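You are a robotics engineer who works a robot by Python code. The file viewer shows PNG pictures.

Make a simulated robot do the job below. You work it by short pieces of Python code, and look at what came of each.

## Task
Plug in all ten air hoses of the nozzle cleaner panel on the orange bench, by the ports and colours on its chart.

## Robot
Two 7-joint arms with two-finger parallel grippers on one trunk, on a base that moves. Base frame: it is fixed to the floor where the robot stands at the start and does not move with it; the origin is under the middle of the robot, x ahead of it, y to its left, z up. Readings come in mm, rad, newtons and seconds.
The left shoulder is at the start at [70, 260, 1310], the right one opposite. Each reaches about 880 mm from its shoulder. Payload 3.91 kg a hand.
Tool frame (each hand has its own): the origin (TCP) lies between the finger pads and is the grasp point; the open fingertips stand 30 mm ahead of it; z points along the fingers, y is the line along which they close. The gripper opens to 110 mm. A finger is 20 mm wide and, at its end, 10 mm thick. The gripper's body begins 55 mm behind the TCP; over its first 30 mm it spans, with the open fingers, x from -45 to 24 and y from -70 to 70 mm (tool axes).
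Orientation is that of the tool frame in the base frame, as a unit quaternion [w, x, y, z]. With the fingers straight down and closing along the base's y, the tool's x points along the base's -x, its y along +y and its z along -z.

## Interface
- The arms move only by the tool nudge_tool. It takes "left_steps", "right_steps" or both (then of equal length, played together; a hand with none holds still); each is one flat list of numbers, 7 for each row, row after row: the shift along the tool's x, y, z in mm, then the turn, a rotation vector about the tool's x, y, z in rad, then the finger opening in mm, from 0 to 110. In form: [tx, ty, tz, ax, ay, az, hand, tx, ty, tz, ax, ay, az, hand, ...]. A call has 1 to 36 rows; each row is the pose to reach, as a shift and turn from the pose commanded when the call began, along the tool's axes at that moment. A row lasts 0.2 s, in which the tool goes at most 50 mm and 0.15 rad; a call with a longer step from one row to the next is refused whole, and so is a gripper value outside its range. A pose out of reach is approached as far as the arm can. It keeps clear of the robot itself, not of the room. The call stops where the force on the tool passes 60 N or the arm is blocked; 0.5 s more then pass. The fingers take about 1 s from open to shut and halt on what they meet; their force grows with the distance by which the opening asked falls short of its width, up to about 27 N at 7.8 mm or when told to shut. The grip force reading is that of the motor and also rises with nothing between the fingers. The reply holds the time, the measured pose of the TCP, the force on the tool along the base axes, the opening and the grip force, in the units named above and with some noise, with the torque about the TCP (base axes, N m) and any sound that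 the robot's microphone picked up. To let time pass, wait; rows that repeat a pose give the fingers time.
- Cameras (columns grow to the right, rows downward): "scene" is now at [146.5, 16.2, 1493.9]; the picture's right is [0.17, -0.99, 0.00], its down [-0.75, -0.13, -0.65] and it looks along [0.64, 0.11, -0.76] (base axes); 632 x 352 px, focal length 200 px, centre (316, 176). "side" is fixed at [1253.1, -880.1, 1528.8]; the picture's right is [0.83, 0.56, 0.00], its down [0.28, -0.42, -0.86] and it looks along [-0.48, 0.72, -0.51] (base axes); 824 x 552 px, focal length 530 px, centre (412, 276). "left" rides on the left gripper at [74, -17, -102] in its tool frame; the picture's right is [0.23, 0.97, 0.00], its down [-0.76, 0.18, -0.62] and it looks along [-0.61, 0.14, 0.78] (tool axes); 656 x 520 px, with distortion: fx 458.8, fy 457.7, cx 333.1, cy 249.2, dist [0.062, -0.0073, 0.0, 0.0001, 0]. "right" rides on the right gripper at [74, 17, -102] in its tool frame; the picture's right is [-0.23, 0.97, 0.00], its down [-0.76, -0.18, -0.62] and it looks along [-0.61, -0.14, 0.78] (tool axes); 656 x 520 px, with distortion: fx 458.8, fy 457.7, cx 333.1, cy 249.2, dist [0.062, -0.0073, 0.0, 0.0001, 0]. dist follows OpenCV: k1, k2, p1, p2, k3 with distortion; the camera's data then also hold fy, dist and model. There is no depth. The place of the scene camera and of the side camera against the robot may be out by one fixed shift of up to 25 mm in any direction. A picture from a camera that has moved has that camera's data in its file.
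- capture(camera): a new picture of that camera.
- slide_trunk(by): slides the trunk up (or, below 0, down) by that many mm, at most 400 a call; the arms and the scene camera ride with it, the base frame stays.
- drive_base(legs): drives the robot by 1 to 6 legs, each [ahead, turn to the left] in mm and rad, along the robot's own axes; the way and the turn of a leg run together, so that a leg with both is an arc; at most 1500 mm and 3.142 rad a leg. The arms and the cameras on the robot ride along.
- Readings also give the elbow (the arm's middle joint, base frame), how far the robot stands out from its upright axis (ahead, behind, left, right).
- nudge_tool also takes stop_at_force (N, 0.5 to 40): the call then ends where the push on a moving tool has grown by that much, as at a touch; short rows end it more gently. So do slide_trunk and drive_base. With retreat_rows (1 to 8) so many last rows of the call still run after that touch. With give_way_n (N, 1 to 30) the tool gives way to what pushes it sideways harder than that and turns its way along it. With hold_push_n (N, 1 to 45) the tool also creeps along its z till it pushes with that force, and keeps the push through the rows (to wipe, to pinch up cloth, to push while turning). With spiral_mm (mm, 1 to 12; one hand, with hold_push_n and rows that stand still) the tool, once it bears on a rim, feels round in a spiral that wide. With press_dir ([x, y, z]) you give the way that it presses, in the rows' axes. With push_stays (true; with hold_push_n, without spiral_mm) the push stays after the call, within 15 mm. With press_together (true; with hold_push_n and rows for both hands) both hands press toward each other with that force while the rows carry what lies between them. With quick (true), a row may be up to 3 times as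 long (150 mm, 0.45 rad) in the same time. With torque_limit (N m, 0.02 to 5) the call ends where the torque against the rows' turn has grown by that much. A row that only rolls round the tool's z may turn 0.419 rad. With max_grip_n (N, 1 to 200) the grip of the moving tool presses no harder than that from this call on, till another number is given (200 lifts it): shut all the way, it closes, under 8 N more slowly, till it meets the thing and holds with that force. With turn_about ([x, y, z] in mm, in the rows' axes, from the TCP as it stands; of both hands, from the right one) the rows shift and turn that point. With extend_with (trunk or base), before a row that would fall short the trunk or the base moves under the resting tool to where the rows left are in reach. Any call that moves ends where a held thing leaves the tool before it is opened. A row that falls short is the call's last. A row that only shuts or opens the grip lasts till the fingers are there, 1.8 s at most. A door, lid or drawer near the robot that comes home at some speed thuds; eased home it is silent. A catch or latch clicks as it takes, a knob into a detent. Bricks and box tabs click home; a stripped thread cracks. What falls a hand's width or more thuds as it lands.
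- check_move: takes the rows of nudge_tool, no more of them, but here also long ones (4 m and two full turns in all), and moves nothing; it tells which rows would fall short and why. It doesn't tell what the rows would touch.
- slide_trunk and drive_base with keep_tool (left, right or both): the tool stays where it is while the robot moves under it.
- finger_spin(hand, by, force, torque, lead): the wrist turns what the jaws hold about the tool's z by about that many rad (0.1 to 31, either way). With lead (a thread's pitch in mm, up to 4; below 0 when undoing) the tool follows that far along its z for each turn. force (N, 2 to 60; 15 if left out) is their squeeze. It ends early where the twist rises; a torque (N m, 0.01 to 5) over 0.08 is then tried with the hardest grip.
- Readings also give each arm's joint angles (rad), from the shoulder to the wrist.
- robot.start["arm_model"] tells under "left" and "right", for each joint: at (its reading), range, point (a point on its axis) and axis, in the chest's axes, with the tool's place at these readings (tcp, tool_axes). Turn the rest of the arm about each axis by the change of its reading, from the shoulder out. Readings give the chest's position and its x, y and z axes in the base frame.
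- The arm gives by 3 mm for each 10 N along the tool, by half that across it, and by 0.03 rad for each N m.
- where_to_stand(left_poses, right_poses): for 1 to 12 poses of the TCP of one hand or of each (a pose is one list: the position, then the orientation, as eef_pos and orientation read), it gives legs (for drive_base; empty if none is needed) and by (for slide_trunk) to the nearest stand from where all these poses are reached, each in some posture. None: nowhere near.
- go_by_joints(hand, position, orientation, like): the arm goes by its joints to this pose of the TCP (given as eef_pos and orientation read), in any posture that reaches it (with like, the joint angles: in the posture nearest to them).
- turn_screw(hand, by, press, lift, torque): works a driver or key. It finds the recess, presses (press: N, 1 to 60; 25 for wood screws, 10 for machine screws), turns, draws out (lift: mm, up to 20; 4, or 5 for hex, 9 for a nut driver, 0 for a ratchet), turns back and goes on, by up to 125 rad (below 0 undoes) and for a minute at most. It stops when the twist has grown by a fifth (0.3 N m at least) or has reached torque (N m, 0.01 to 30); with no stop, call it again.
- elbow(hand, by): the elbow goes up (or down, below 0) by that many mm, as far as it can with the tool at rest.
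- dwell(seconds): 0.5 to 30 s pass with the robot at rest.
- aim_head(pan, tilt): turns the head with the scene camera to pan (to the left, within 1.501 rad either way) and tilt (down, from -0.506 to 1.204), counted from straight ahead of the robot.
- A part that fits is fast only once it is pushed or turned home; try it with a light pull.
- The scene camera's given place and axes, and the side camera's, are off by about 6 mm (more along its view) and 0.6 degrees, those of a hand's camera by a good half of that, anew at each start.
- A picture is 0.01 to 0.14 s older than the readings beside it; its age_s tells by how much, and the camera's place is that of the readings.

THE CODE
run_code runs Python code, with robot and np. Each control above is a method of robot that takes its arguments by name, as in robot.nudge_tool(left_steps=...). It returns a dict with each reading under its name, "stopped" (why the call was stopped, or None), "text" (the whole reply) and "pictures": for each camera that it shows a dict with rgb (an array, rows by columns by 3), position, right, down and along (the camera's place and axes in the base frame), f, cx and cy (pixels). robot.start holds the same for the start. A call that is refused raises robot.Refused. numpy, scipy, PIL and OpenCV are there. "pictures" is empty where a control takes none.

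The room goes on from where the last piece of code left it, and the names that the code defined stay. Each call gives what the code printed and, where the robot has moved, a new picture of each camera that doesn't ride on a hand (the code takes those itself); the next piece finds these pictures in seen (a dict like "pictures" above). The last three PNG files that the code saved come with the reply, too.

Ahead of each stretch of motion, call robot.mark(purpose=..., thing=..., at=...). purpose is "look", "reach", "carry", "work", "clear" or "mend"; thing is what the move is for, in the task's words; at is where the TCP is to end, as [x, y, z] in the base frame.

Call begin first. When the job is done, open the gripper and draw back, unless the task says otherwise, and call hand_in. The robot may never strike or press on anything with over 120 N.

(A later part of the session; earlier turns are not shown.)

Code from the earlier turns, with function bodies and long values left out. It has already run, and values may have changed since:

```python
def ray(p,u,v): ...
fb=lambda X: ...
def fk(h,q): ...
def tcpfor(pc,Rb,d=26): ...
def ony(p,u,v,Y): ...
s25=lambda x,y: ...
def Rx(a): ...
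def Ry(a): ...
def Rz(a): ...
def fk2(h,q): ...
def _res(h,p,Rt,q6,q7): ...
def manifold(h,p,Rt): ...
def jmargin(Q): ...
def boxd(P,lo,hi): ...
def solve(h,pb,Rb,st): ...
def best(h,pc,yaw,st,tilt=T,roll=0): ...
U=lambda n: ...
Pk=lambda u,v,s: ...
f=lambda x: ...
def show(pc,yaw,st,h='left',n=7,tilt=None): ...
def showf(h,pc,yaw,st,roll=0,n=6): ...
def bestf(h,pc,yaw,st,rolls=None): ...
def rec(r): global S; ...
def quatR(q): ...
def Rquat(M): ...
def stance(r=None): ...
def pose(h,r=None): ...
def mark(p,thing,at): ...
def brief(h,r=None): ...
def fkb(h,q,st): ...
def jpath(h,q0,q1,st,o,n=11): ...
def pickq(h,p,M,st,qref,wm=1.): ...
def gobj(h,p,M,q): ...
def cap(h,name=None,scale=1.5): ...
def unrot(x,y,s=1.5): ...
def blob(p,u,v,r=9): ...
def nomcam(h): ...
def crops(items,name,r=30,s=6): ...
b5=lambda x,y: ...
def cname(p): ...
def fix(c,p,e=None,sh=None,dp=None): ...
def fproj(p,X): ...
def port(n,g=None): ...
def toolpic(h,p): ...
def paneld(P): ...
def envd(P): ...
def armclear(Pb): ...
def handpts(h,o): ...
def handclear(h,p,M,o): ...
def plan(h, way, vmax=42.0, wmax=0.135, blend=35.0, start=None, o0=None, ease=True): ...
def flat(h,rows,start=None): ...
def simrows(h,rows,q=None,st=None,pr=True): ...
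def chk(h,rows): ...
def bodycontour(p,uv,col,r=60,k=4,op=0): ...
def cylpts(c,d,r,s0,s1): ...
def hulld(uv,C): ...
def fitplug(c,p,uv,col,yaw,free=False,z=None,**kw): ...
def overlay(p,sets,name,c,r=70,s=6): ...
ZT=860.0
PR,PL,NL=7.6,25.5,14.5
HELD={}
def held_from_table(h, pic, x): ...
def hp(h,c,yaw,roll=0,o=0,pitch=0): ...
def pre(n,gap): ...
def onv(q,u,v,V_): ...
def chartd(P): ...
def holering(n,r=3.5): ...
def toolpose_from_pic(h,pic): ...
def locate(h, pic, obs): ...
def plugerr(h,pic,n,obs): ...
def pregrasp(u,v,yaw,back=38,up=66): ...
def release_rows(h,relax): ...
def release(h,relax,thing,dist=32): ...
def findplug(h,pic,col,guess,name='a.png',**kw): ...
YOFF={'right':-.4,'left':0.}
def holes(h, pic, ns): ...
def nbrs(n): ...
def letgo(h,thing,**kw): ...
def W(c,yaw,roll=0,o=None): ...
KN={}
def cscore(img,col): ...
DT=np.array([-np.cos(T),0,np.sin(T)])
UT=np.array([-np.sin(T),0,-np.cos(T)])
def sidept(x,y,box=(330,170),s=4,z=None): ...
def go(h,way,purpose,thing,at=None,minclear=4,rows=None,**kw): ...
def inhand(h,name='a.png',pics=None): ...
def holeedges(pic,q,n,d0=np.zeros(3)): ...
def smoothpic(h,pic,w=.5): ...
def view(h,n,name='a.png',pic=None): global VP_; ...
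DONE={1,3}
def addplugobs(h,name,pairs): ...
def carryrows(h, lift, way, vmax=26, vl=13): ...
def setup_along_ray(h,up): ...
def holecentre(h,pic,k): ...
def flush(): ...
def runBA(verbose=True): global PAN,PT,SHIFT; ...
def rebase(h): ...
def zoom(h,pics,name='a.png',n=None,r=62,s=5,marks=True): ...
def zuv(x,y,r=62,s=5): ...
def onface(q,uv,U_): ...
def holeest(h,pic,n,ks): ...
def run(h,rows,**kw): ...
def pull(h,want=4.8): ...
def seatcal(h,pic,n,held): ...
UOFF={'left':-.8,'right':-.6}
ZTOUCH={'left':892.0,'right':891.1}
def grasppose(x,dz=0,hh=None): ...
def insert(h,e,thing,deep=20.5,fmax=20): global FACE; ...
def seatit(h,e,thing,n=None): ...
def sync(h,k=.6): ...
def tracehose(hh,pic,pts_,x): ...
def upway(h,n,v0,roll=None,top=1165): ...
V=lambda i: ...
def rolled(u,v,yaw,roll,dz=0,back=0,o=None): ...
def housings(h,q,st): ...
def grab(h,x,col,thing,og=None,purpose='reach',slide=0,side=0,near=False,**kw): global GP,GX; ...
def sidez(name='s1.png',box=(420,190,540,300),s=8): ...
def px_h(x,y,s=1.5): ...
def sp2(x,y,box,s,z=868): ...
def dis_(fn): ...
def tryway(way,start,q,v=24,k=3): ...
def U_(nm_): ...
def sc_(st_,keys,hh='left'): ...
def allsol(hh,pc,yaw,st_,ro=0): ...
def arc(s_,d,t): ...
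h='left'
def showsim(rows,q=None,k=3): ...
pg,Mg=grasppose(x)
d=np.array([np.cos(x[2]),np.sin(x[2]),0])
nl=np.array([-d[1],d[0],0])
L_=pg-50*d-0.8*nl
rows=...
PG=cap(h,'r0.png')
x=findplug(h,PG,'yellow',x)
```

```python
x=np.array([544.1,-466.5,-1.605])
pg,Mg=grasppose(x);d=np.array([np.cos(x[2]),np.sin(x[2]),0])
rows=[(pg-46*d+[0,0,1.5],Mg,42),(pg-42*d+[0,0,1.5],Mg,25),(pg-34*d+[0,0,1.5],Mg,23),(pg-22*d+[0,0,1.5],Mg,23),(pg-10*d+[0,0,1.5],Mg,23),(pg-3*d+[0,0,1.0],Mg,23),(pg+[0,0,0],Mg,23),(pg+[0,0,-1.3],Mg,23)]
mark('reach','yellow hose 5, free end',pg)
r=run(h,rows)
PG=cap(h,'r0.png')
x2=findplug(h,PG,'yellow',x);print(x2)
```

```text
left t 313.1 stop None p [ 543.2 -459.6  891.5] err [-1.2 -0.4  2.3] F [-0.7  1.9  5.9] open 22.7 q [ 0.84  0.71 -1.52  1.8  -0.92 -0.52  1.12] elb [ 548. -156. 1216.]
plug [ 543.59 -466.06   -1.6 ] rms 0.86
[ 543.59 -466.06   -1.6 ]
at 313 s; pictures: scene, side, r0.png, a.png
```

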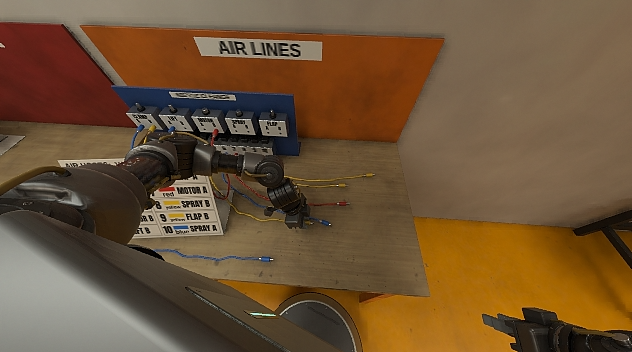

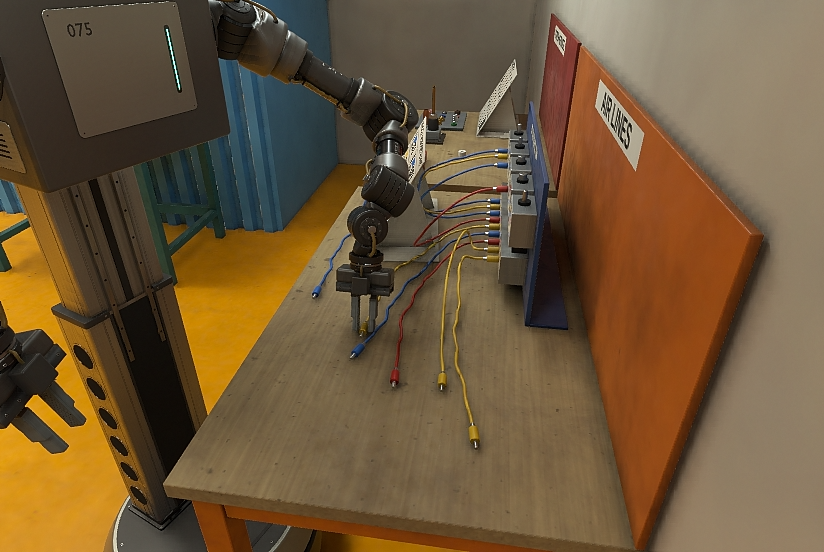

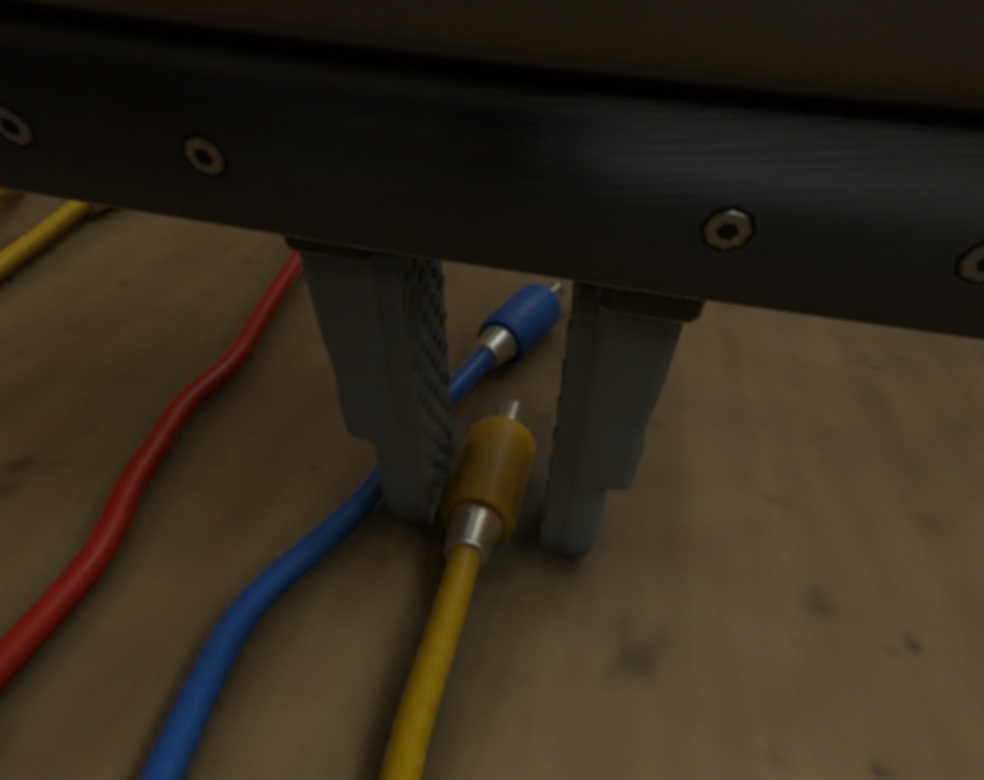

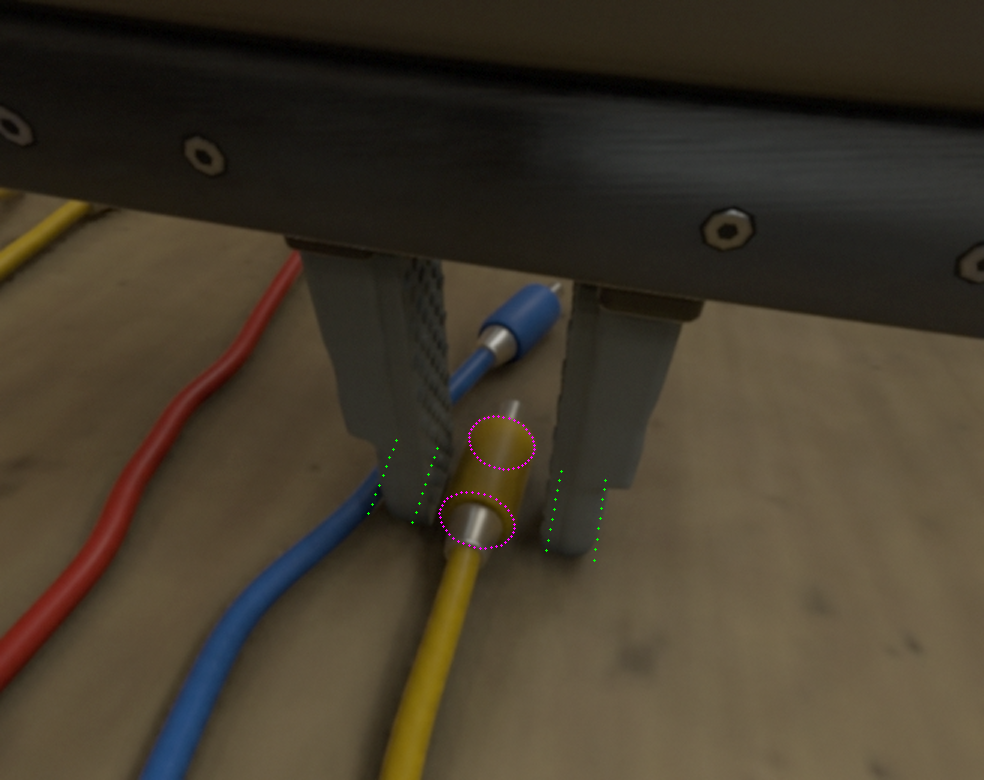

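```python
def heldfrom(h,pic,x2,zt):
    q_=fix(h,pic);uv=fproj(q_,fb([x2[0],x2[1],ZT+PR]))[0] if np.ndim(fproj(q_,fb([x2[0],x2[1],ZT+PR])))>1 else fproj(q_,fb([x2[0],x2[1],ZT+PR]))
    return uv
def shut(h,pic,x2,zt=891.3):
    q_=fix(h,pic);uv=fproj(q_,fb([x2[0],x2[1],ZT+PR]))[0]
    t_=fix(h,toolpic(h,pic));o_,rr=ray(t_,*uv)
    up_=-(zt-867.7)+UOFF[h]
    ct=o_+rr*(up_-o_@UT)/(rr@UT)
    print('in tool',ct,'s %.2f'%(ct@DT));ct[1]=YOFF[h];HELD[h]=ct
print(fproj(fix(h,PG),fb([x2[0],x2[1],ZT+PR])))
shut(h,PG,x2)
r=run(h,[(pg+[0,0,-1.3],Mg,0)])
inhand(h)
```

```text
[[328.88 199.77]]
in tool [-2.6   1.94 26.65] s 9.84
left t 313.9 stop None p [ 543.  -459.7  891.5] err [-1.3 -0.4  2.3] F [-0.7  2.2  6.9] open 14.1 q [ 0.84  0.71 -1.52  1.81 -0.92 -0.53  1.12] elb [ 548. -156. 1216.]
at 314 s; pictures: scene, side, a.png
```

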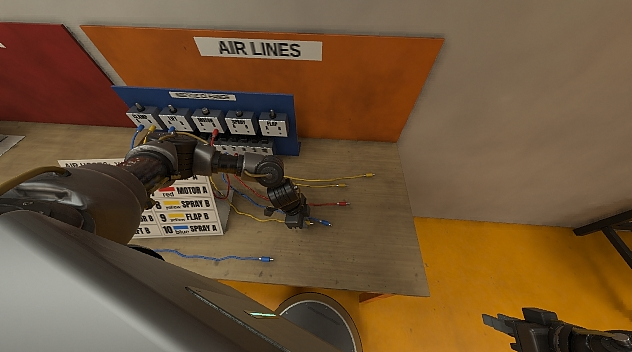

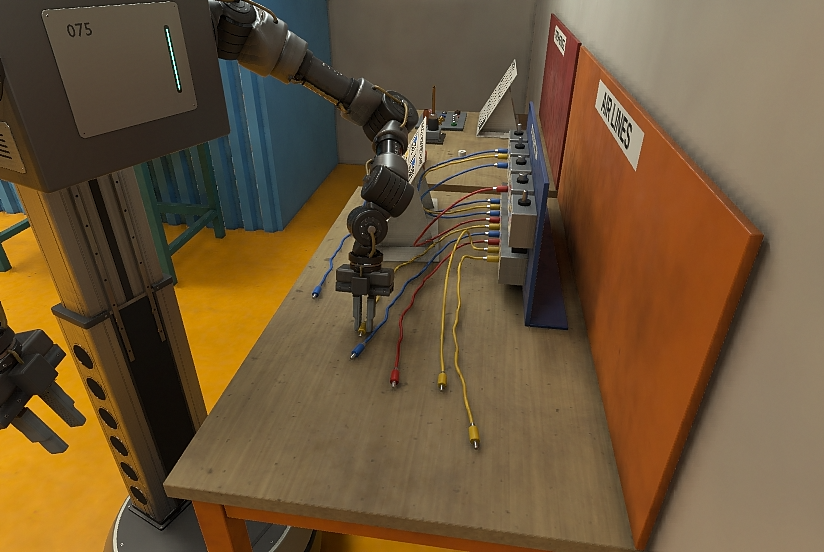

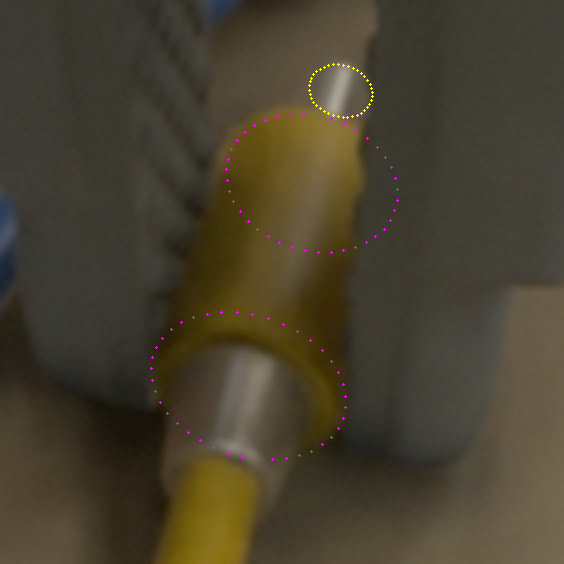

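```python
HELD[h]=np.array([-2.1,0,26.5])
n='LIFT B';vn=port(n)[1]
lift=hp(h,(545,-463,900),-1.6)
wayC=[hp(h,(595,-435,990),-1.5,-0.05,0,0.1),hp(h,(690,-350,1095),-1.2,-0.1,0,0.15),hp(h,(750,-200,1170),-0.7,-0.15,0,0.1),hp(h,(762,-60,1170),-0.3,-0.15,0,0.03),hp(h,(765,vn-15,1145),-0.1,-0.15)]+upway(h,n,0)
rows=carryrows(h,lift,wayC,vmax=27)
o=showsim(rows);chk(h,rows[:36])
```

```text
sim rows 33 ok True minmargin 0.07 clear arm/chart/panel/table [60. 49. 26.  7.] qend [ 1.12  1.34 -1.34  0.95 -1.07  0.19  1.58] elb [ 482.   14. 1376.]
0 [ 545. -458.  899.] [ 0.85  0.73 -1.52  1.83 -0.93 -0.52  1.14] True [ 60. 163. 231.   7.]
3 [ 552. -450.  933.] [ 0.9   0.77 -1.49  1.92 -1.01 -0.49  1.23] True [ 63. 158. 221.  42.]
6 [ 581. -432.  987.] [ 0.98  0.88 -1.43  1.98 -1.05 -0.36  1.3 ] True [ 71. 140. 191.  95.]
9 [ 624. -396. 1046.] [ 1.07  1.02 -1.35  2.   -1.09 -0.19  1.37] True [ 89. 109. 146. 154.]
12 [ 670. -353. 1098.] [ 1.16  1.12 -1.29  1.94 -1.14 -0.05  1.43] True [ 94.  78. 111. 206.]
15 [ 703. -295. 1140.] [ 1.23  1.23 -1.24  1.87 -1.2   0.04  1.5 ] True [102.  73.  99. 247.]
18 [ 729. -228. 1174.] [ 1.3   1.32 -1.21  1.76 -1.28  0.1   1.57] True [120. 101.  88. 282.]
21 [ 746. -152. 1194.] [ 1.34  1.39 -1.2   1.62 -1.36  0.12  1.6 ] True [140. 116.  76. 301.]
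24 [ 752.  -70. 1194.] [ 1.35  1.45 -1.2   1.44 -1.4   0.1   1.6 ] True [160. 130.  70. 301.]
27 [ 756.    6. 1172.] [ 1.32  1.46 -1.24  1.2  -1.36  0.1   1.56] True [170. 117.  62. 280.]
30 [ 769.   33. 1102.] [ 1.17  1.4  -1.31  1.04 -1.14  0.17  1.58] True [136.  61.  37. 209.]
32 [ 780.   32. 1070.] [ 1.12  1.34 -1.34  0.95 -1.07  0.19  1.58] True [111.  49.  26. 177.]
every row is in reach
at 314 s; pictures: scene, side
```

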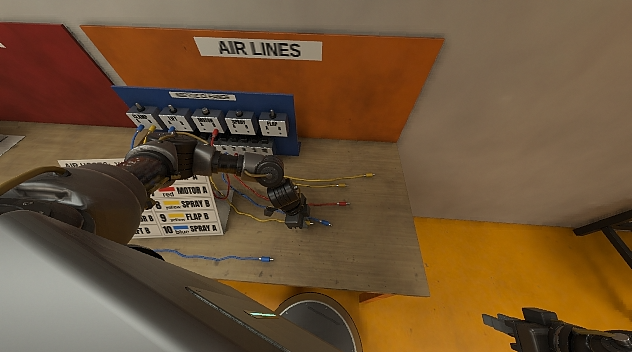

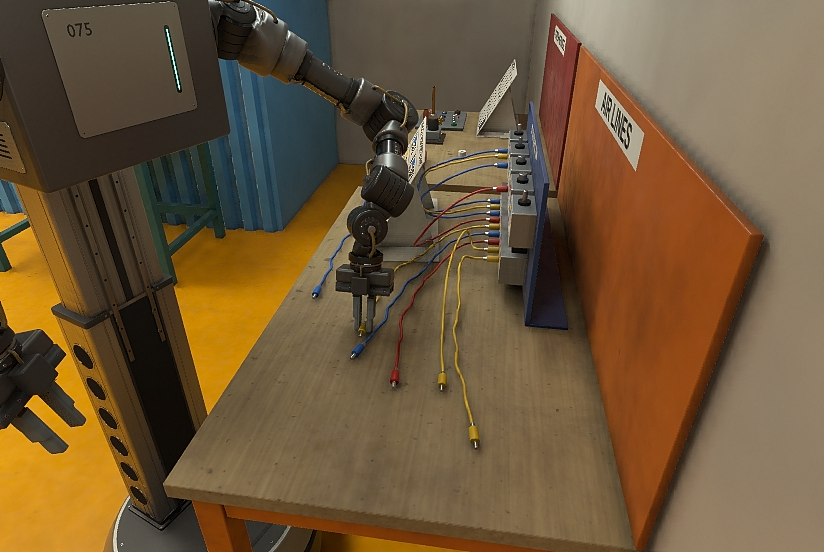

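```python
r=go(h,wayC,'carry','yellow hose 5 to LIFT B',rows=rows)
sync(h)
e=view(h,n);print(e)
sidez('s1.png',(340,100,560,300),5)
```

```text
sim rows 33 ok True minmargin 0.07 clear arm/chart/panel/table [60. 49. 26.  7.] qend [ 1.12  1.34 -1.34  0.95 -1.07  0.19  1.58] elb [ 482.   14. 1376.]
left t 321.1 stop None p [ 779.8   33.4 1070.3] err [-0.4  1.   0.6] F [ 0.3 -0.4  0.1] open 13.7 q [ 1.11  1.35 -1.34  0.96 -1.06  0.19  1.58] elb [ 482.   17. 1380.]
reading-cmd [-1.25 -0.46 -0.72]
edges {'LIFT B': 25, 'MOTOR A': 40}
shift [-0.3  -0.45  0.06  0.11] tip->hole [11.66  1.37  0.02] axis [1.0, -0.009, -0.0]
[11.66  1.37  0.02]
at 323 s; pictures: scene, side, a.png, s1.png
```

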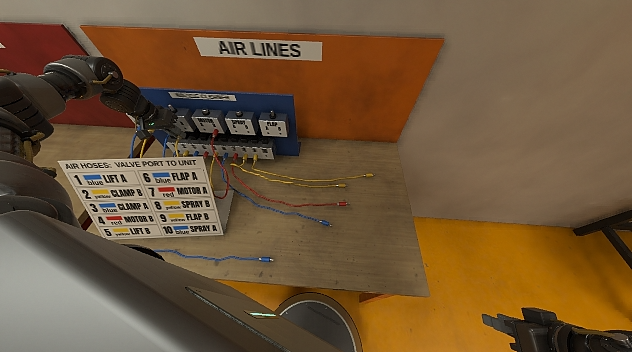

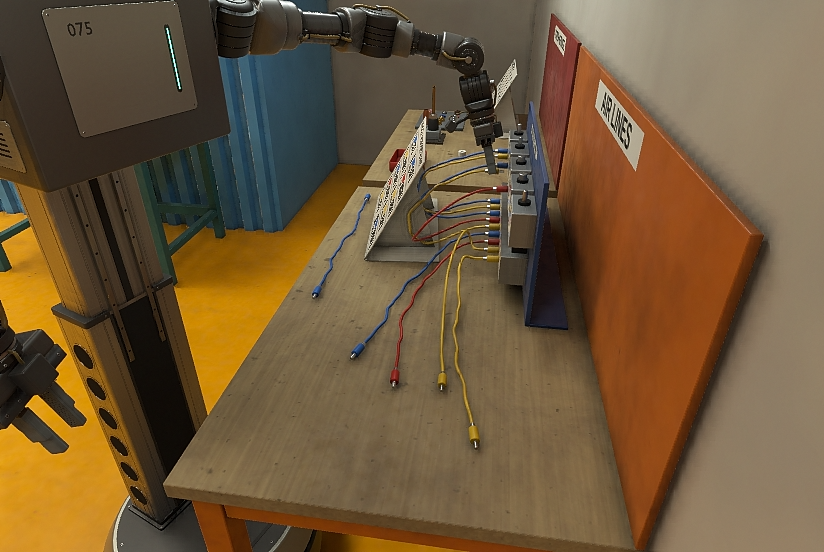

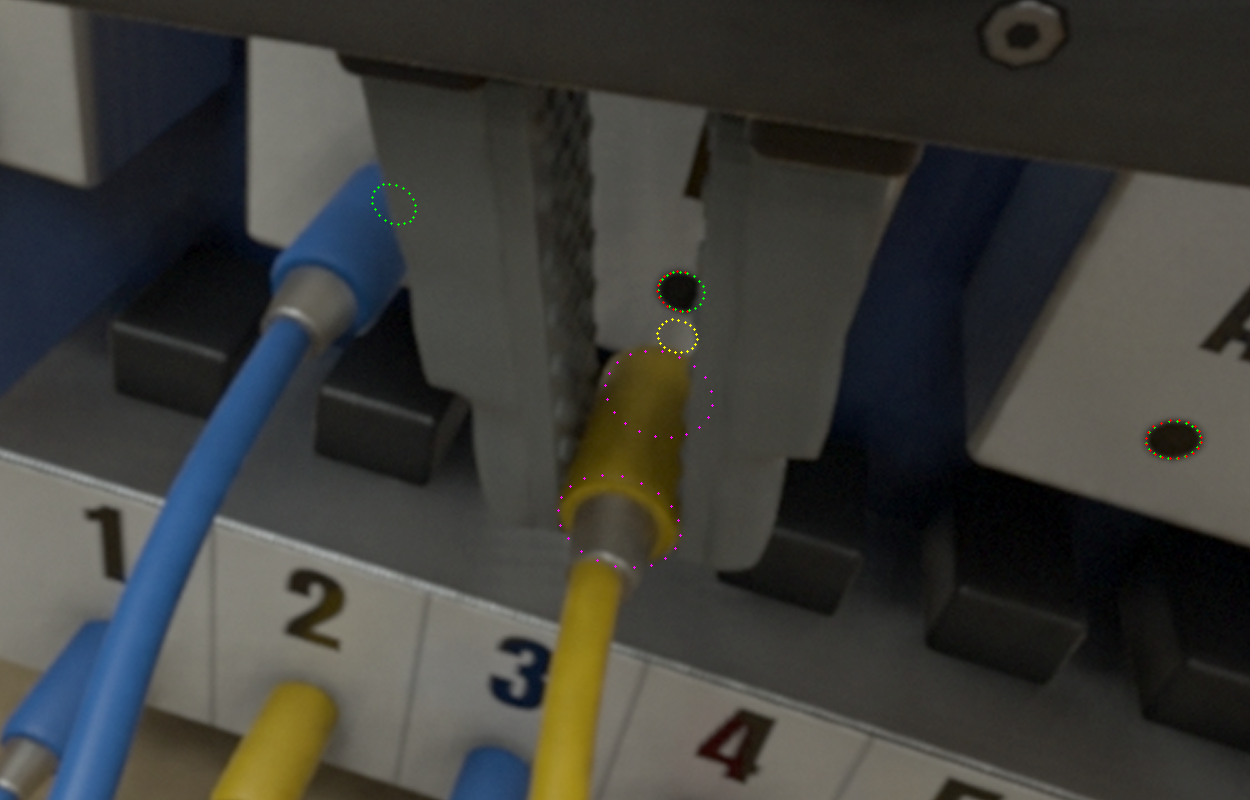

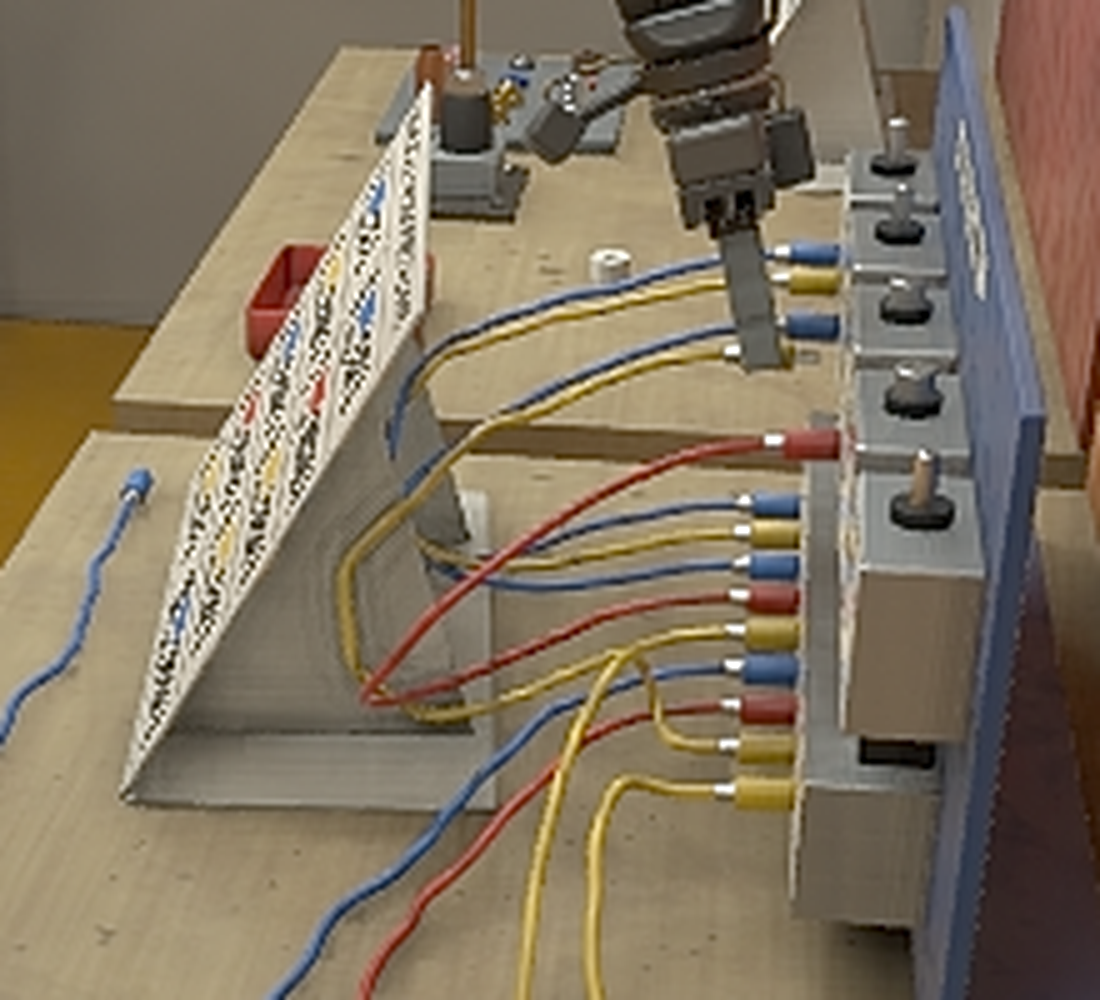

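```python
ok=seatit(h,e+[-0.7,0,0],'yellow hose 5 at LIFT B',n);print(ok,DONE)
PG=cap(h,'r0.png')
```

```text
left t 325.1 stop None p [ 797.    34.1 1070.3] err [-0.8 -0.4  0.1] F [-3.5  0.3  1.8] open 13.7 q [ 1.17  1.27 -1.36  0.81 -1.1   0.21  1.5 ] elb [ 502.   -2. 1371.]
depth [ 6.19 -0.43  0.12]
left t 326.5 stop None p [ 804.2   34.2 1071.5] err [-7.2 -0.1  1.3] F [-15.8  -1.5  -0.9] open 13.7 q [ 1.23  1.2  -1.41  0.65 -1.14  0.24  1.42] elb [ 523.  -24. 1369.]
{'heard': 'snap'}
depth [13.35 -0.27  1.32] heard snap
left t 327.2 stop None p [ 804.5   34.5 1071.1] err [5.3 0.1 0.9] F [4.4 1.2 2.6] open 13.7 q [ 1.18  1.26 -1.36  0.77 -1.1   0.21  1.48] elb [ 509.   -8. 1369.]
pull 4.4 N, moved 0.3 mm
HOLDS
LIFT B ['MOTOR A'] shift [-0.62 -1.48 -0.34] hole-held: s 15.27 up -0.42 y 0.21
LIFT B ['MOTOR A'] shift [-0. -0. -0.] hole-held: s 15.88 up 0.12 y 1.63
True {1, 2, 3, 4, 'CLAMP B', 5, 7, 8, 9, 6, 'MOTOR B', 'LIFT A', 'LIFT B', 'CLAMP A'}
at 327 s; pictures: scene, side, r0.png
```

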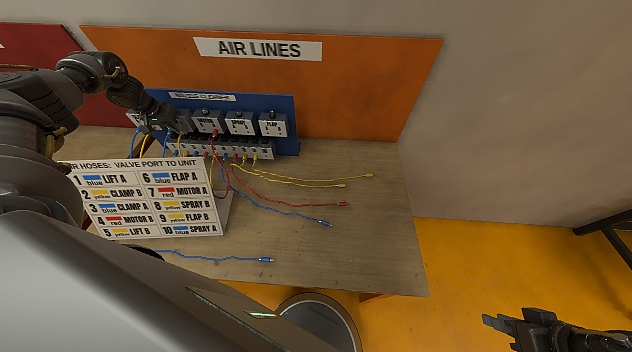

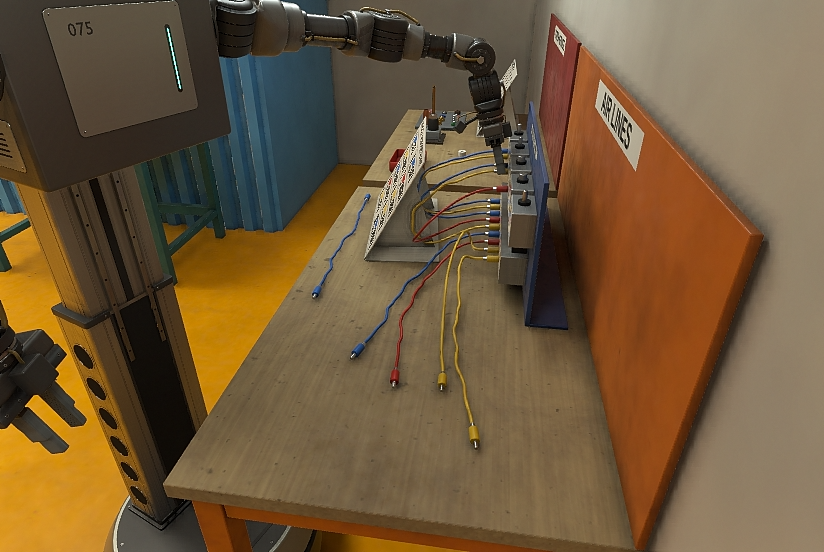

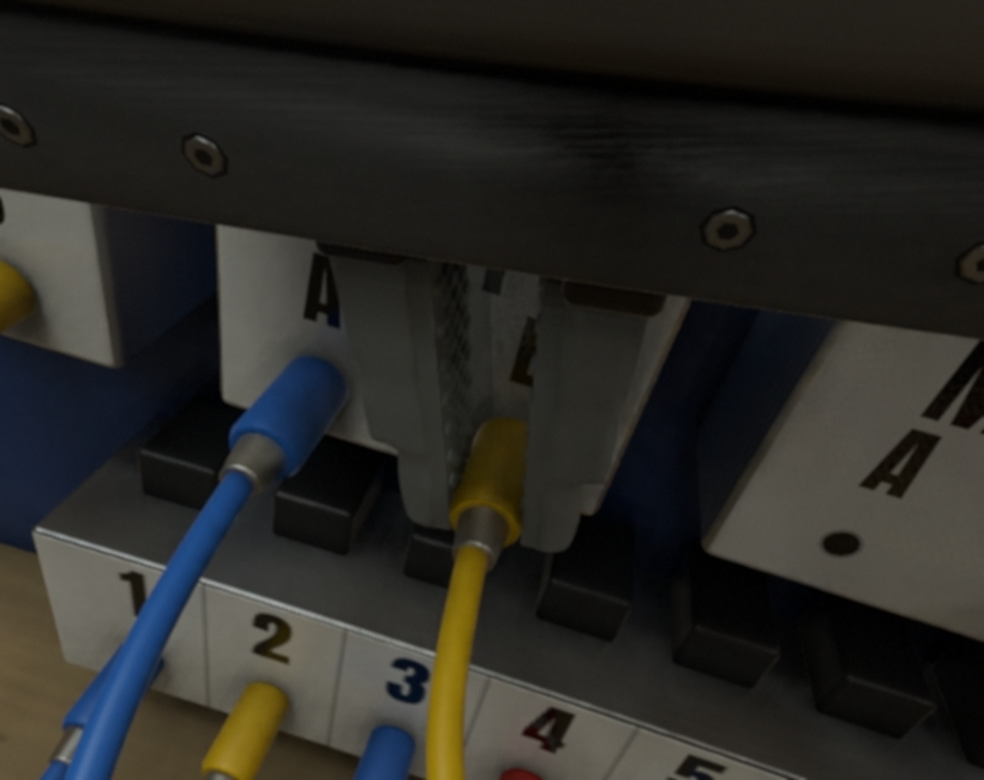

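```python
letgo(h,'yellow hose 5 at LIFT B'); sync(h)
x0=KN['red2 R']+[0,4,0]
wayA=[W((768,-30,1115),-0.15,-0.15),W((750,-200,1120),-0.6,-0.13),W((700,-400,1050),-1.15,-0.07),W((645,-530,965),-1.42,-0.02),pregrasp(*x0,back=30,up=52)]
rowsA=plan(h,wayA)
o=showsim(rowsA)
r=go(h,wayA,'reach','red hose 7, free end',rows=rowsA)
sync(h)
PG=cap(h,'r0.png')
x=findplug(h,PG,'red',x0);print(x)
```

```text
left t 329.2 stop None p [ 793.7   39.  1099.5] err [ 0.8 -0.1 -1.1] F [1.  0.9 0. ] open 26.7 q [ 1.23  1.31 -1.34  0.83 -1.18  0.18  1.49] elb [ 497.    3. 1387.]
sim rows 18 ok True minmargin 0.15 clear arm/chart/panel/table [73. 70. 20. 51.] qend [ 1.05  0.45 -1.5   1.5  -1.07 -0.39  1.31] elb [ 594. -267. 1247.]
0 [ 785.   23. 1110.] [ 1.22  1.36 -1.31  0.99 -1.19  0.14  1.54] True [128.  77.  20. 215.]
3 [ 756.  -90. 1142.] [ 1.24  1.41 -1.25  1.46 -1.27  0.06  1.68] True [131.  86.  46. 247.]
6 [ 741. -212. 1138.] [ 1.26  1.26 -1.25  1.67 -1.32  0.    1.68] True [119.  79.  56. 243.]
9 [ 714. -327. 1098.] [ 1.23  1.06 -1.3   1.78 -1.28 -0.1   1.63] True [ 99.  86.  73. 204.]
12 [ 681. -435. 1047.] [ 1.18  0.81 -1.37  1.76 -1.24 -0.23  1.54] True [ 73. 162. 103. 154.]
15 [ 642. -532.  980.] [ 1.1   0.56 -1.46  1.62 -1.15 -0.36  1.41] True [103. 248. 171.  88.]
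17 [ 630. -569.  942.] [ 1.05  0.45 -1.5   1.5  -1.07 -0.39  1.31] True [107. 282. 204.  51.]
sim rows 18 ok True minmargin 0.15 clear arm/chart/panel/table [73. 70. 20. 51.] qend [ 1.05  0.45 -1.5   1.5  -1.07 -0.39  1.31] elb [ 594. -267. 1247.]
left t 333.2 stop None p [ 628.8 -571.   942.9] err [-1.2 -2.4  0.4] F [-0.8 -0.5 -0.1] open 28.8 q [ 1.07  0.45 -1.52  1.51 -1.06 -0.38  1.33] elb [ 596. -272. 1251.]
plug [ 633.24 -603.69   -1.49] rms 0.51
[ 633.24 -603.69   -1.49]
at 333 s; pictures: scene, side, r0.png, a.png
```

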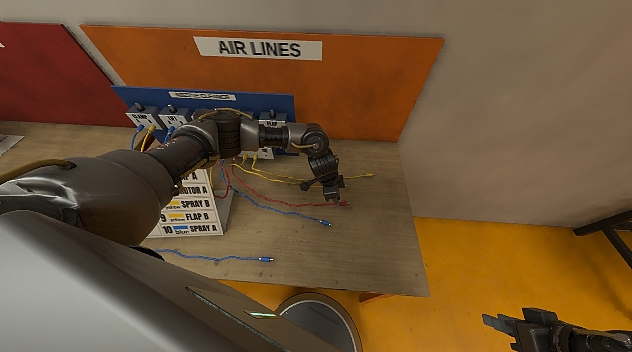

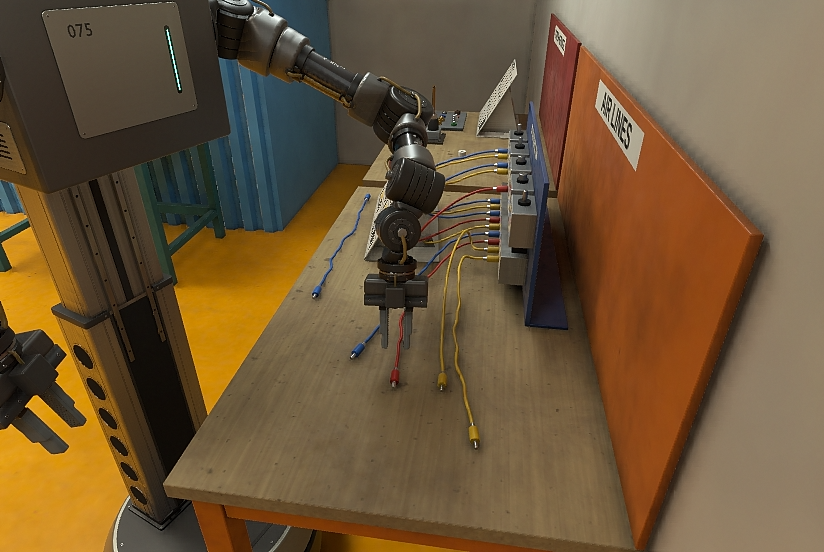

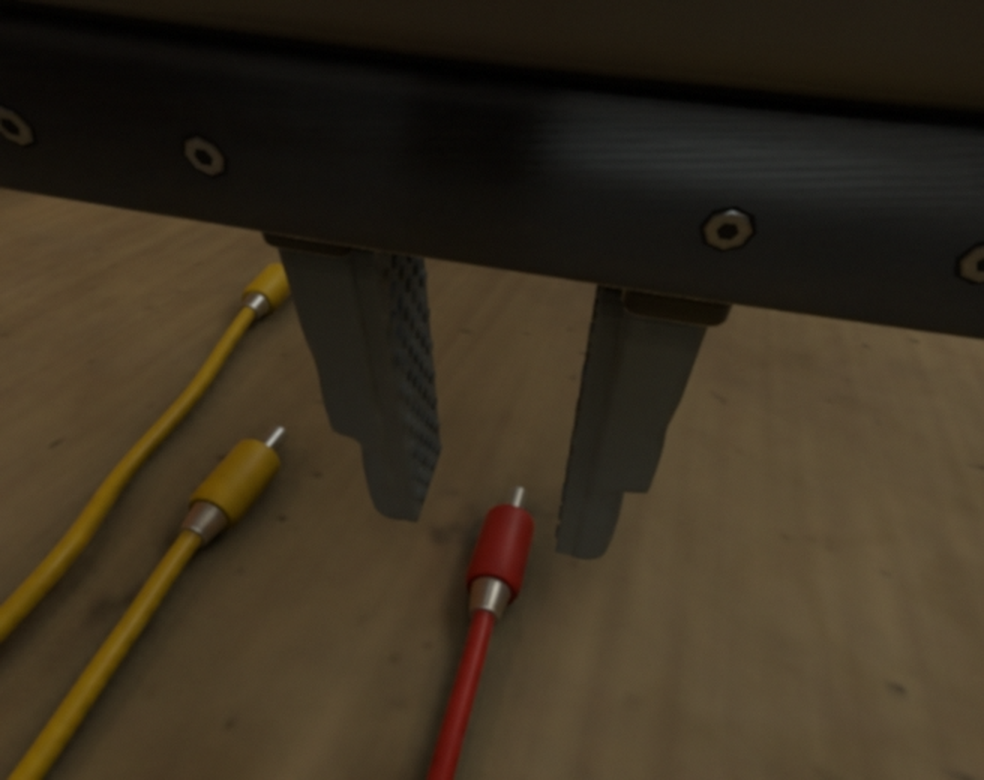

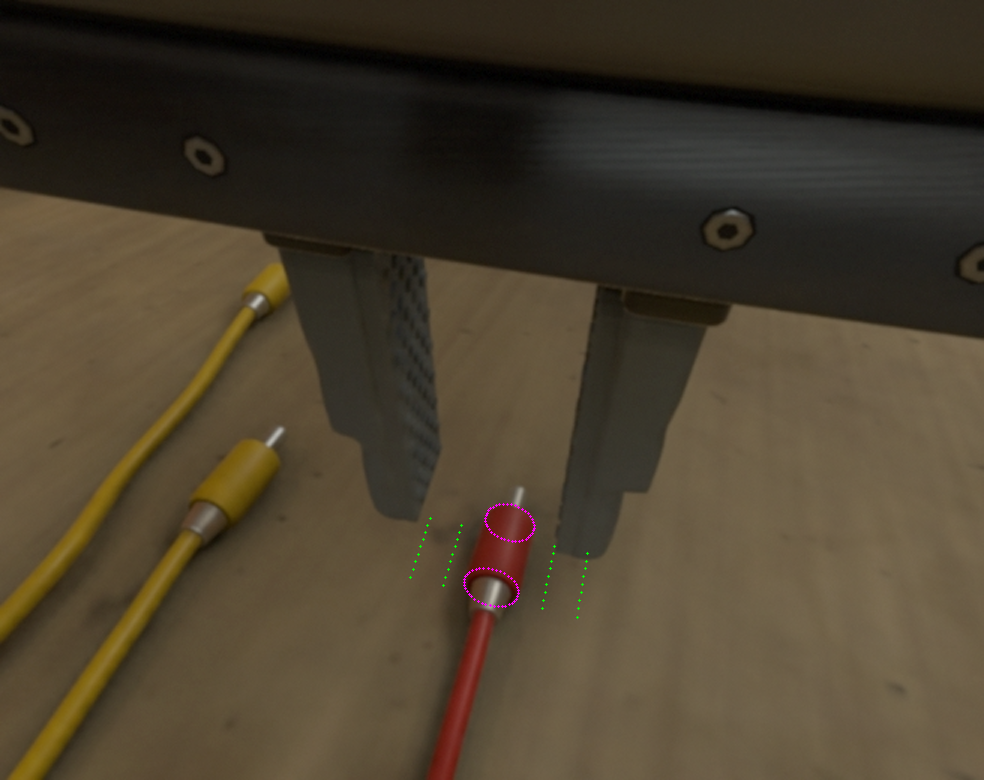

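```python
KN['yel3 R']=findplug(h,PG,'yellow',KN['yel3 R'],name='b.png')
BACK=-0.5;ZTOUCH['left']=890.8
r=grab(h,x,'red','red hose 7, free end')
print(HELD)
inhand(h)
```

```text
plug [ 718.66 -601.68   -1.51] rms 0.54
sim rows 5 ok True minmargin 0.43 clear arm/chart/panel/table [116. 294. 213.  -1.] qend [ 1.01  0.33 -1.56  1.27 -0.94 -0.36  1.18] elb [ 581. -307. 1224.]
left t 334.5 stop None p [ 631.8 -596.5  891.6] err [-1.   1.2  1.5] F [0.2 2.3 3. ] open 28.8 q [ 1.02  0.34 -1.58  1.29 -0.93 -0.35  1.19] elb [ 582. -306. 1226.]
left t 335.2 stop None p [ 630.8 -596.5  891.7] err [-2.   1.3  1.6] F [-1.7  0.2  4.3] open 13.7 q [ 1.02  0.34 -1.58  1.29 -0.93 -0.35  1.19] elb [ 582. -306. 1226.]
Fz 3.0 z 891.6 891.7 plug [ 633.28 -606.04   -1.48] rms 0.64 in tool [-2.11 -0.22 26.43] s 9.32 up -24.82
{'right': array([ 1.08, -0.4 , 25.18]), 'left': array([-2.11,  0.  , 26.43])}
at 335 s; pictures: scene, side, b.png, a.png
```

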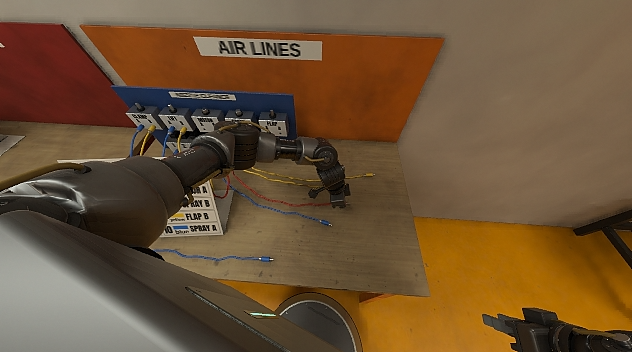

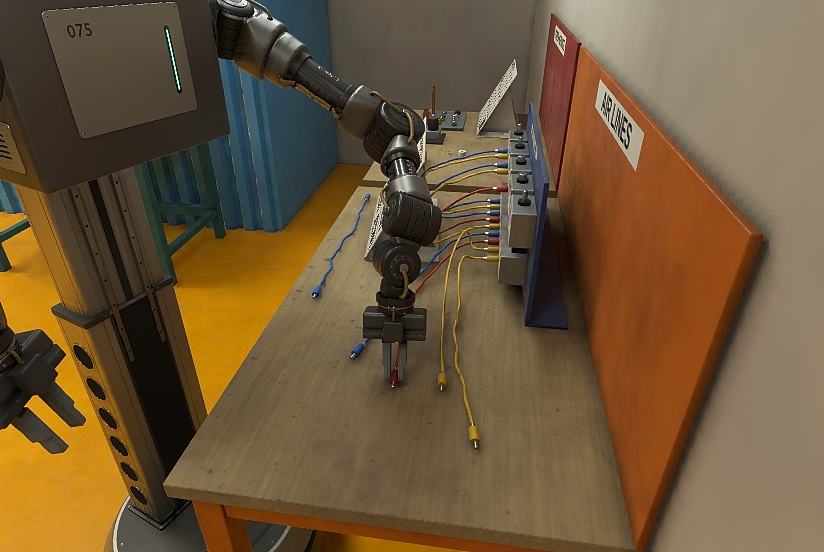

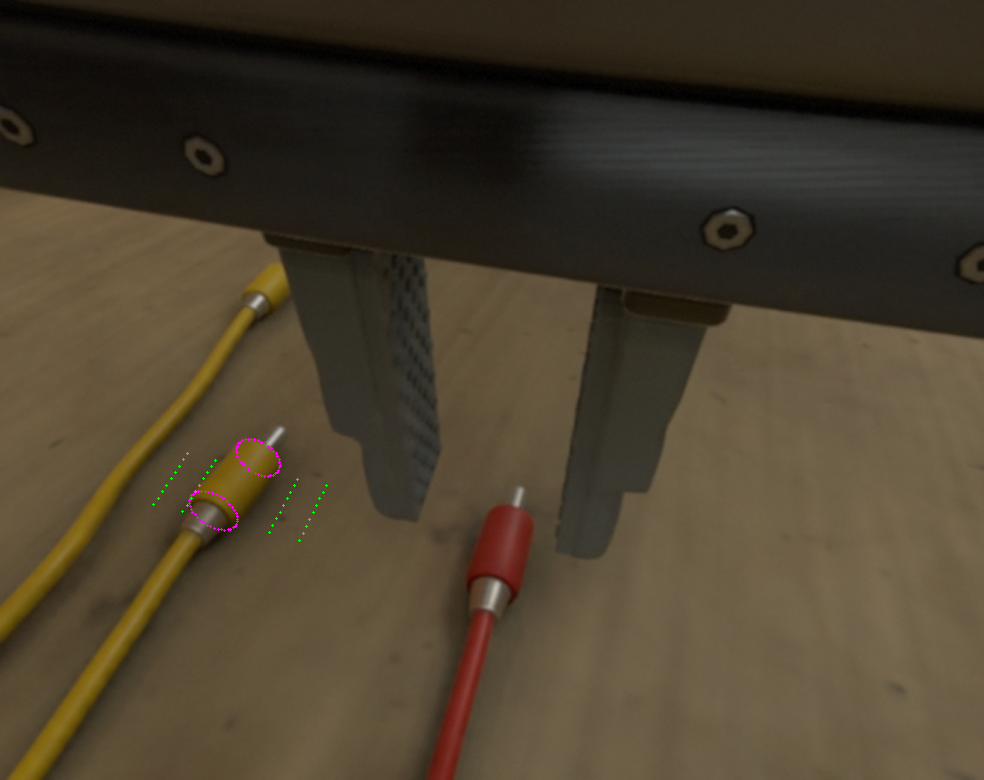

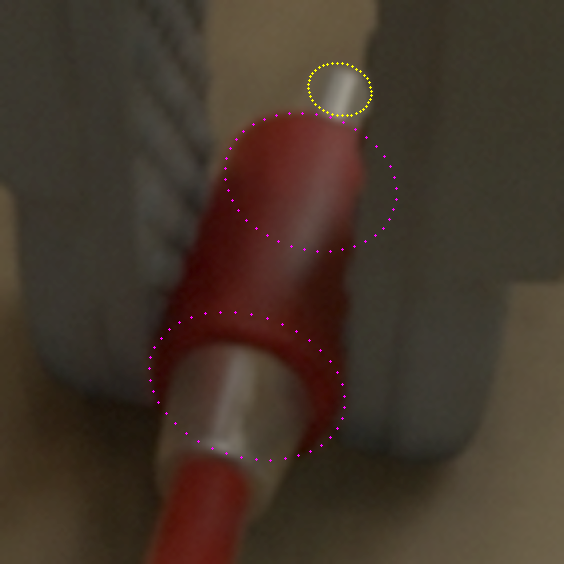

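```python
n='MOTOR A';vn=port(n)[1]
lift=hp(h,(633,-600,900),-1.48)
wayC=[hp(h,(648,-555,995),-1.45,-0.05,0,0.1),hp(h,(690,-425,1105),-1.2,-0.1,0,0.15),hp(h,(742,-250,1165),-0.75,-0.15,0,0.1),hp(h,(762,vn-45,1155),-0.28,-0.15)]+upway(h,n,0)
rows=carryrows(h,lift,wayC,vmax=27)
r=go(h,wayC,'carry','red hose 7 to MOTOR A',rows=rows)
sync(h)
e=view(h,n);print(e)
sidez('s1.png',(340,100,560,300),5)
```

```text
sim rows 32 ok True minmargin 0.10 clear arm/chart/panel/table [75. 40. 26.  8.] qend [ 1.13  1.36 -1.36  1.27 -1.02  0.05  1.85] elb [ 479.   18. 1379.]
left t 342.9 stop None p [ 781.9  -44.4 1069.9] err [2.3 1.1 0.2] F [ 0.3 -0.6 -0.7] open 13.7 q [ 1.12  1.36 -1.34  1.26 -1.03  0.05  1.83] elb [ 480.   19. 1380.]
reading-cmd [ 0.91 -1.89 -0.22]
edges {'MOTOR A': 26}
shift [ 0.26 -0.95  0.49  0.06] tip->hole [8.87 1.95 0.06] axis [1.0, -0.013, 0.006]
[8.87 1.95 0.06]
at 343 s; pictures: scene, side, a.png, s1.png
```

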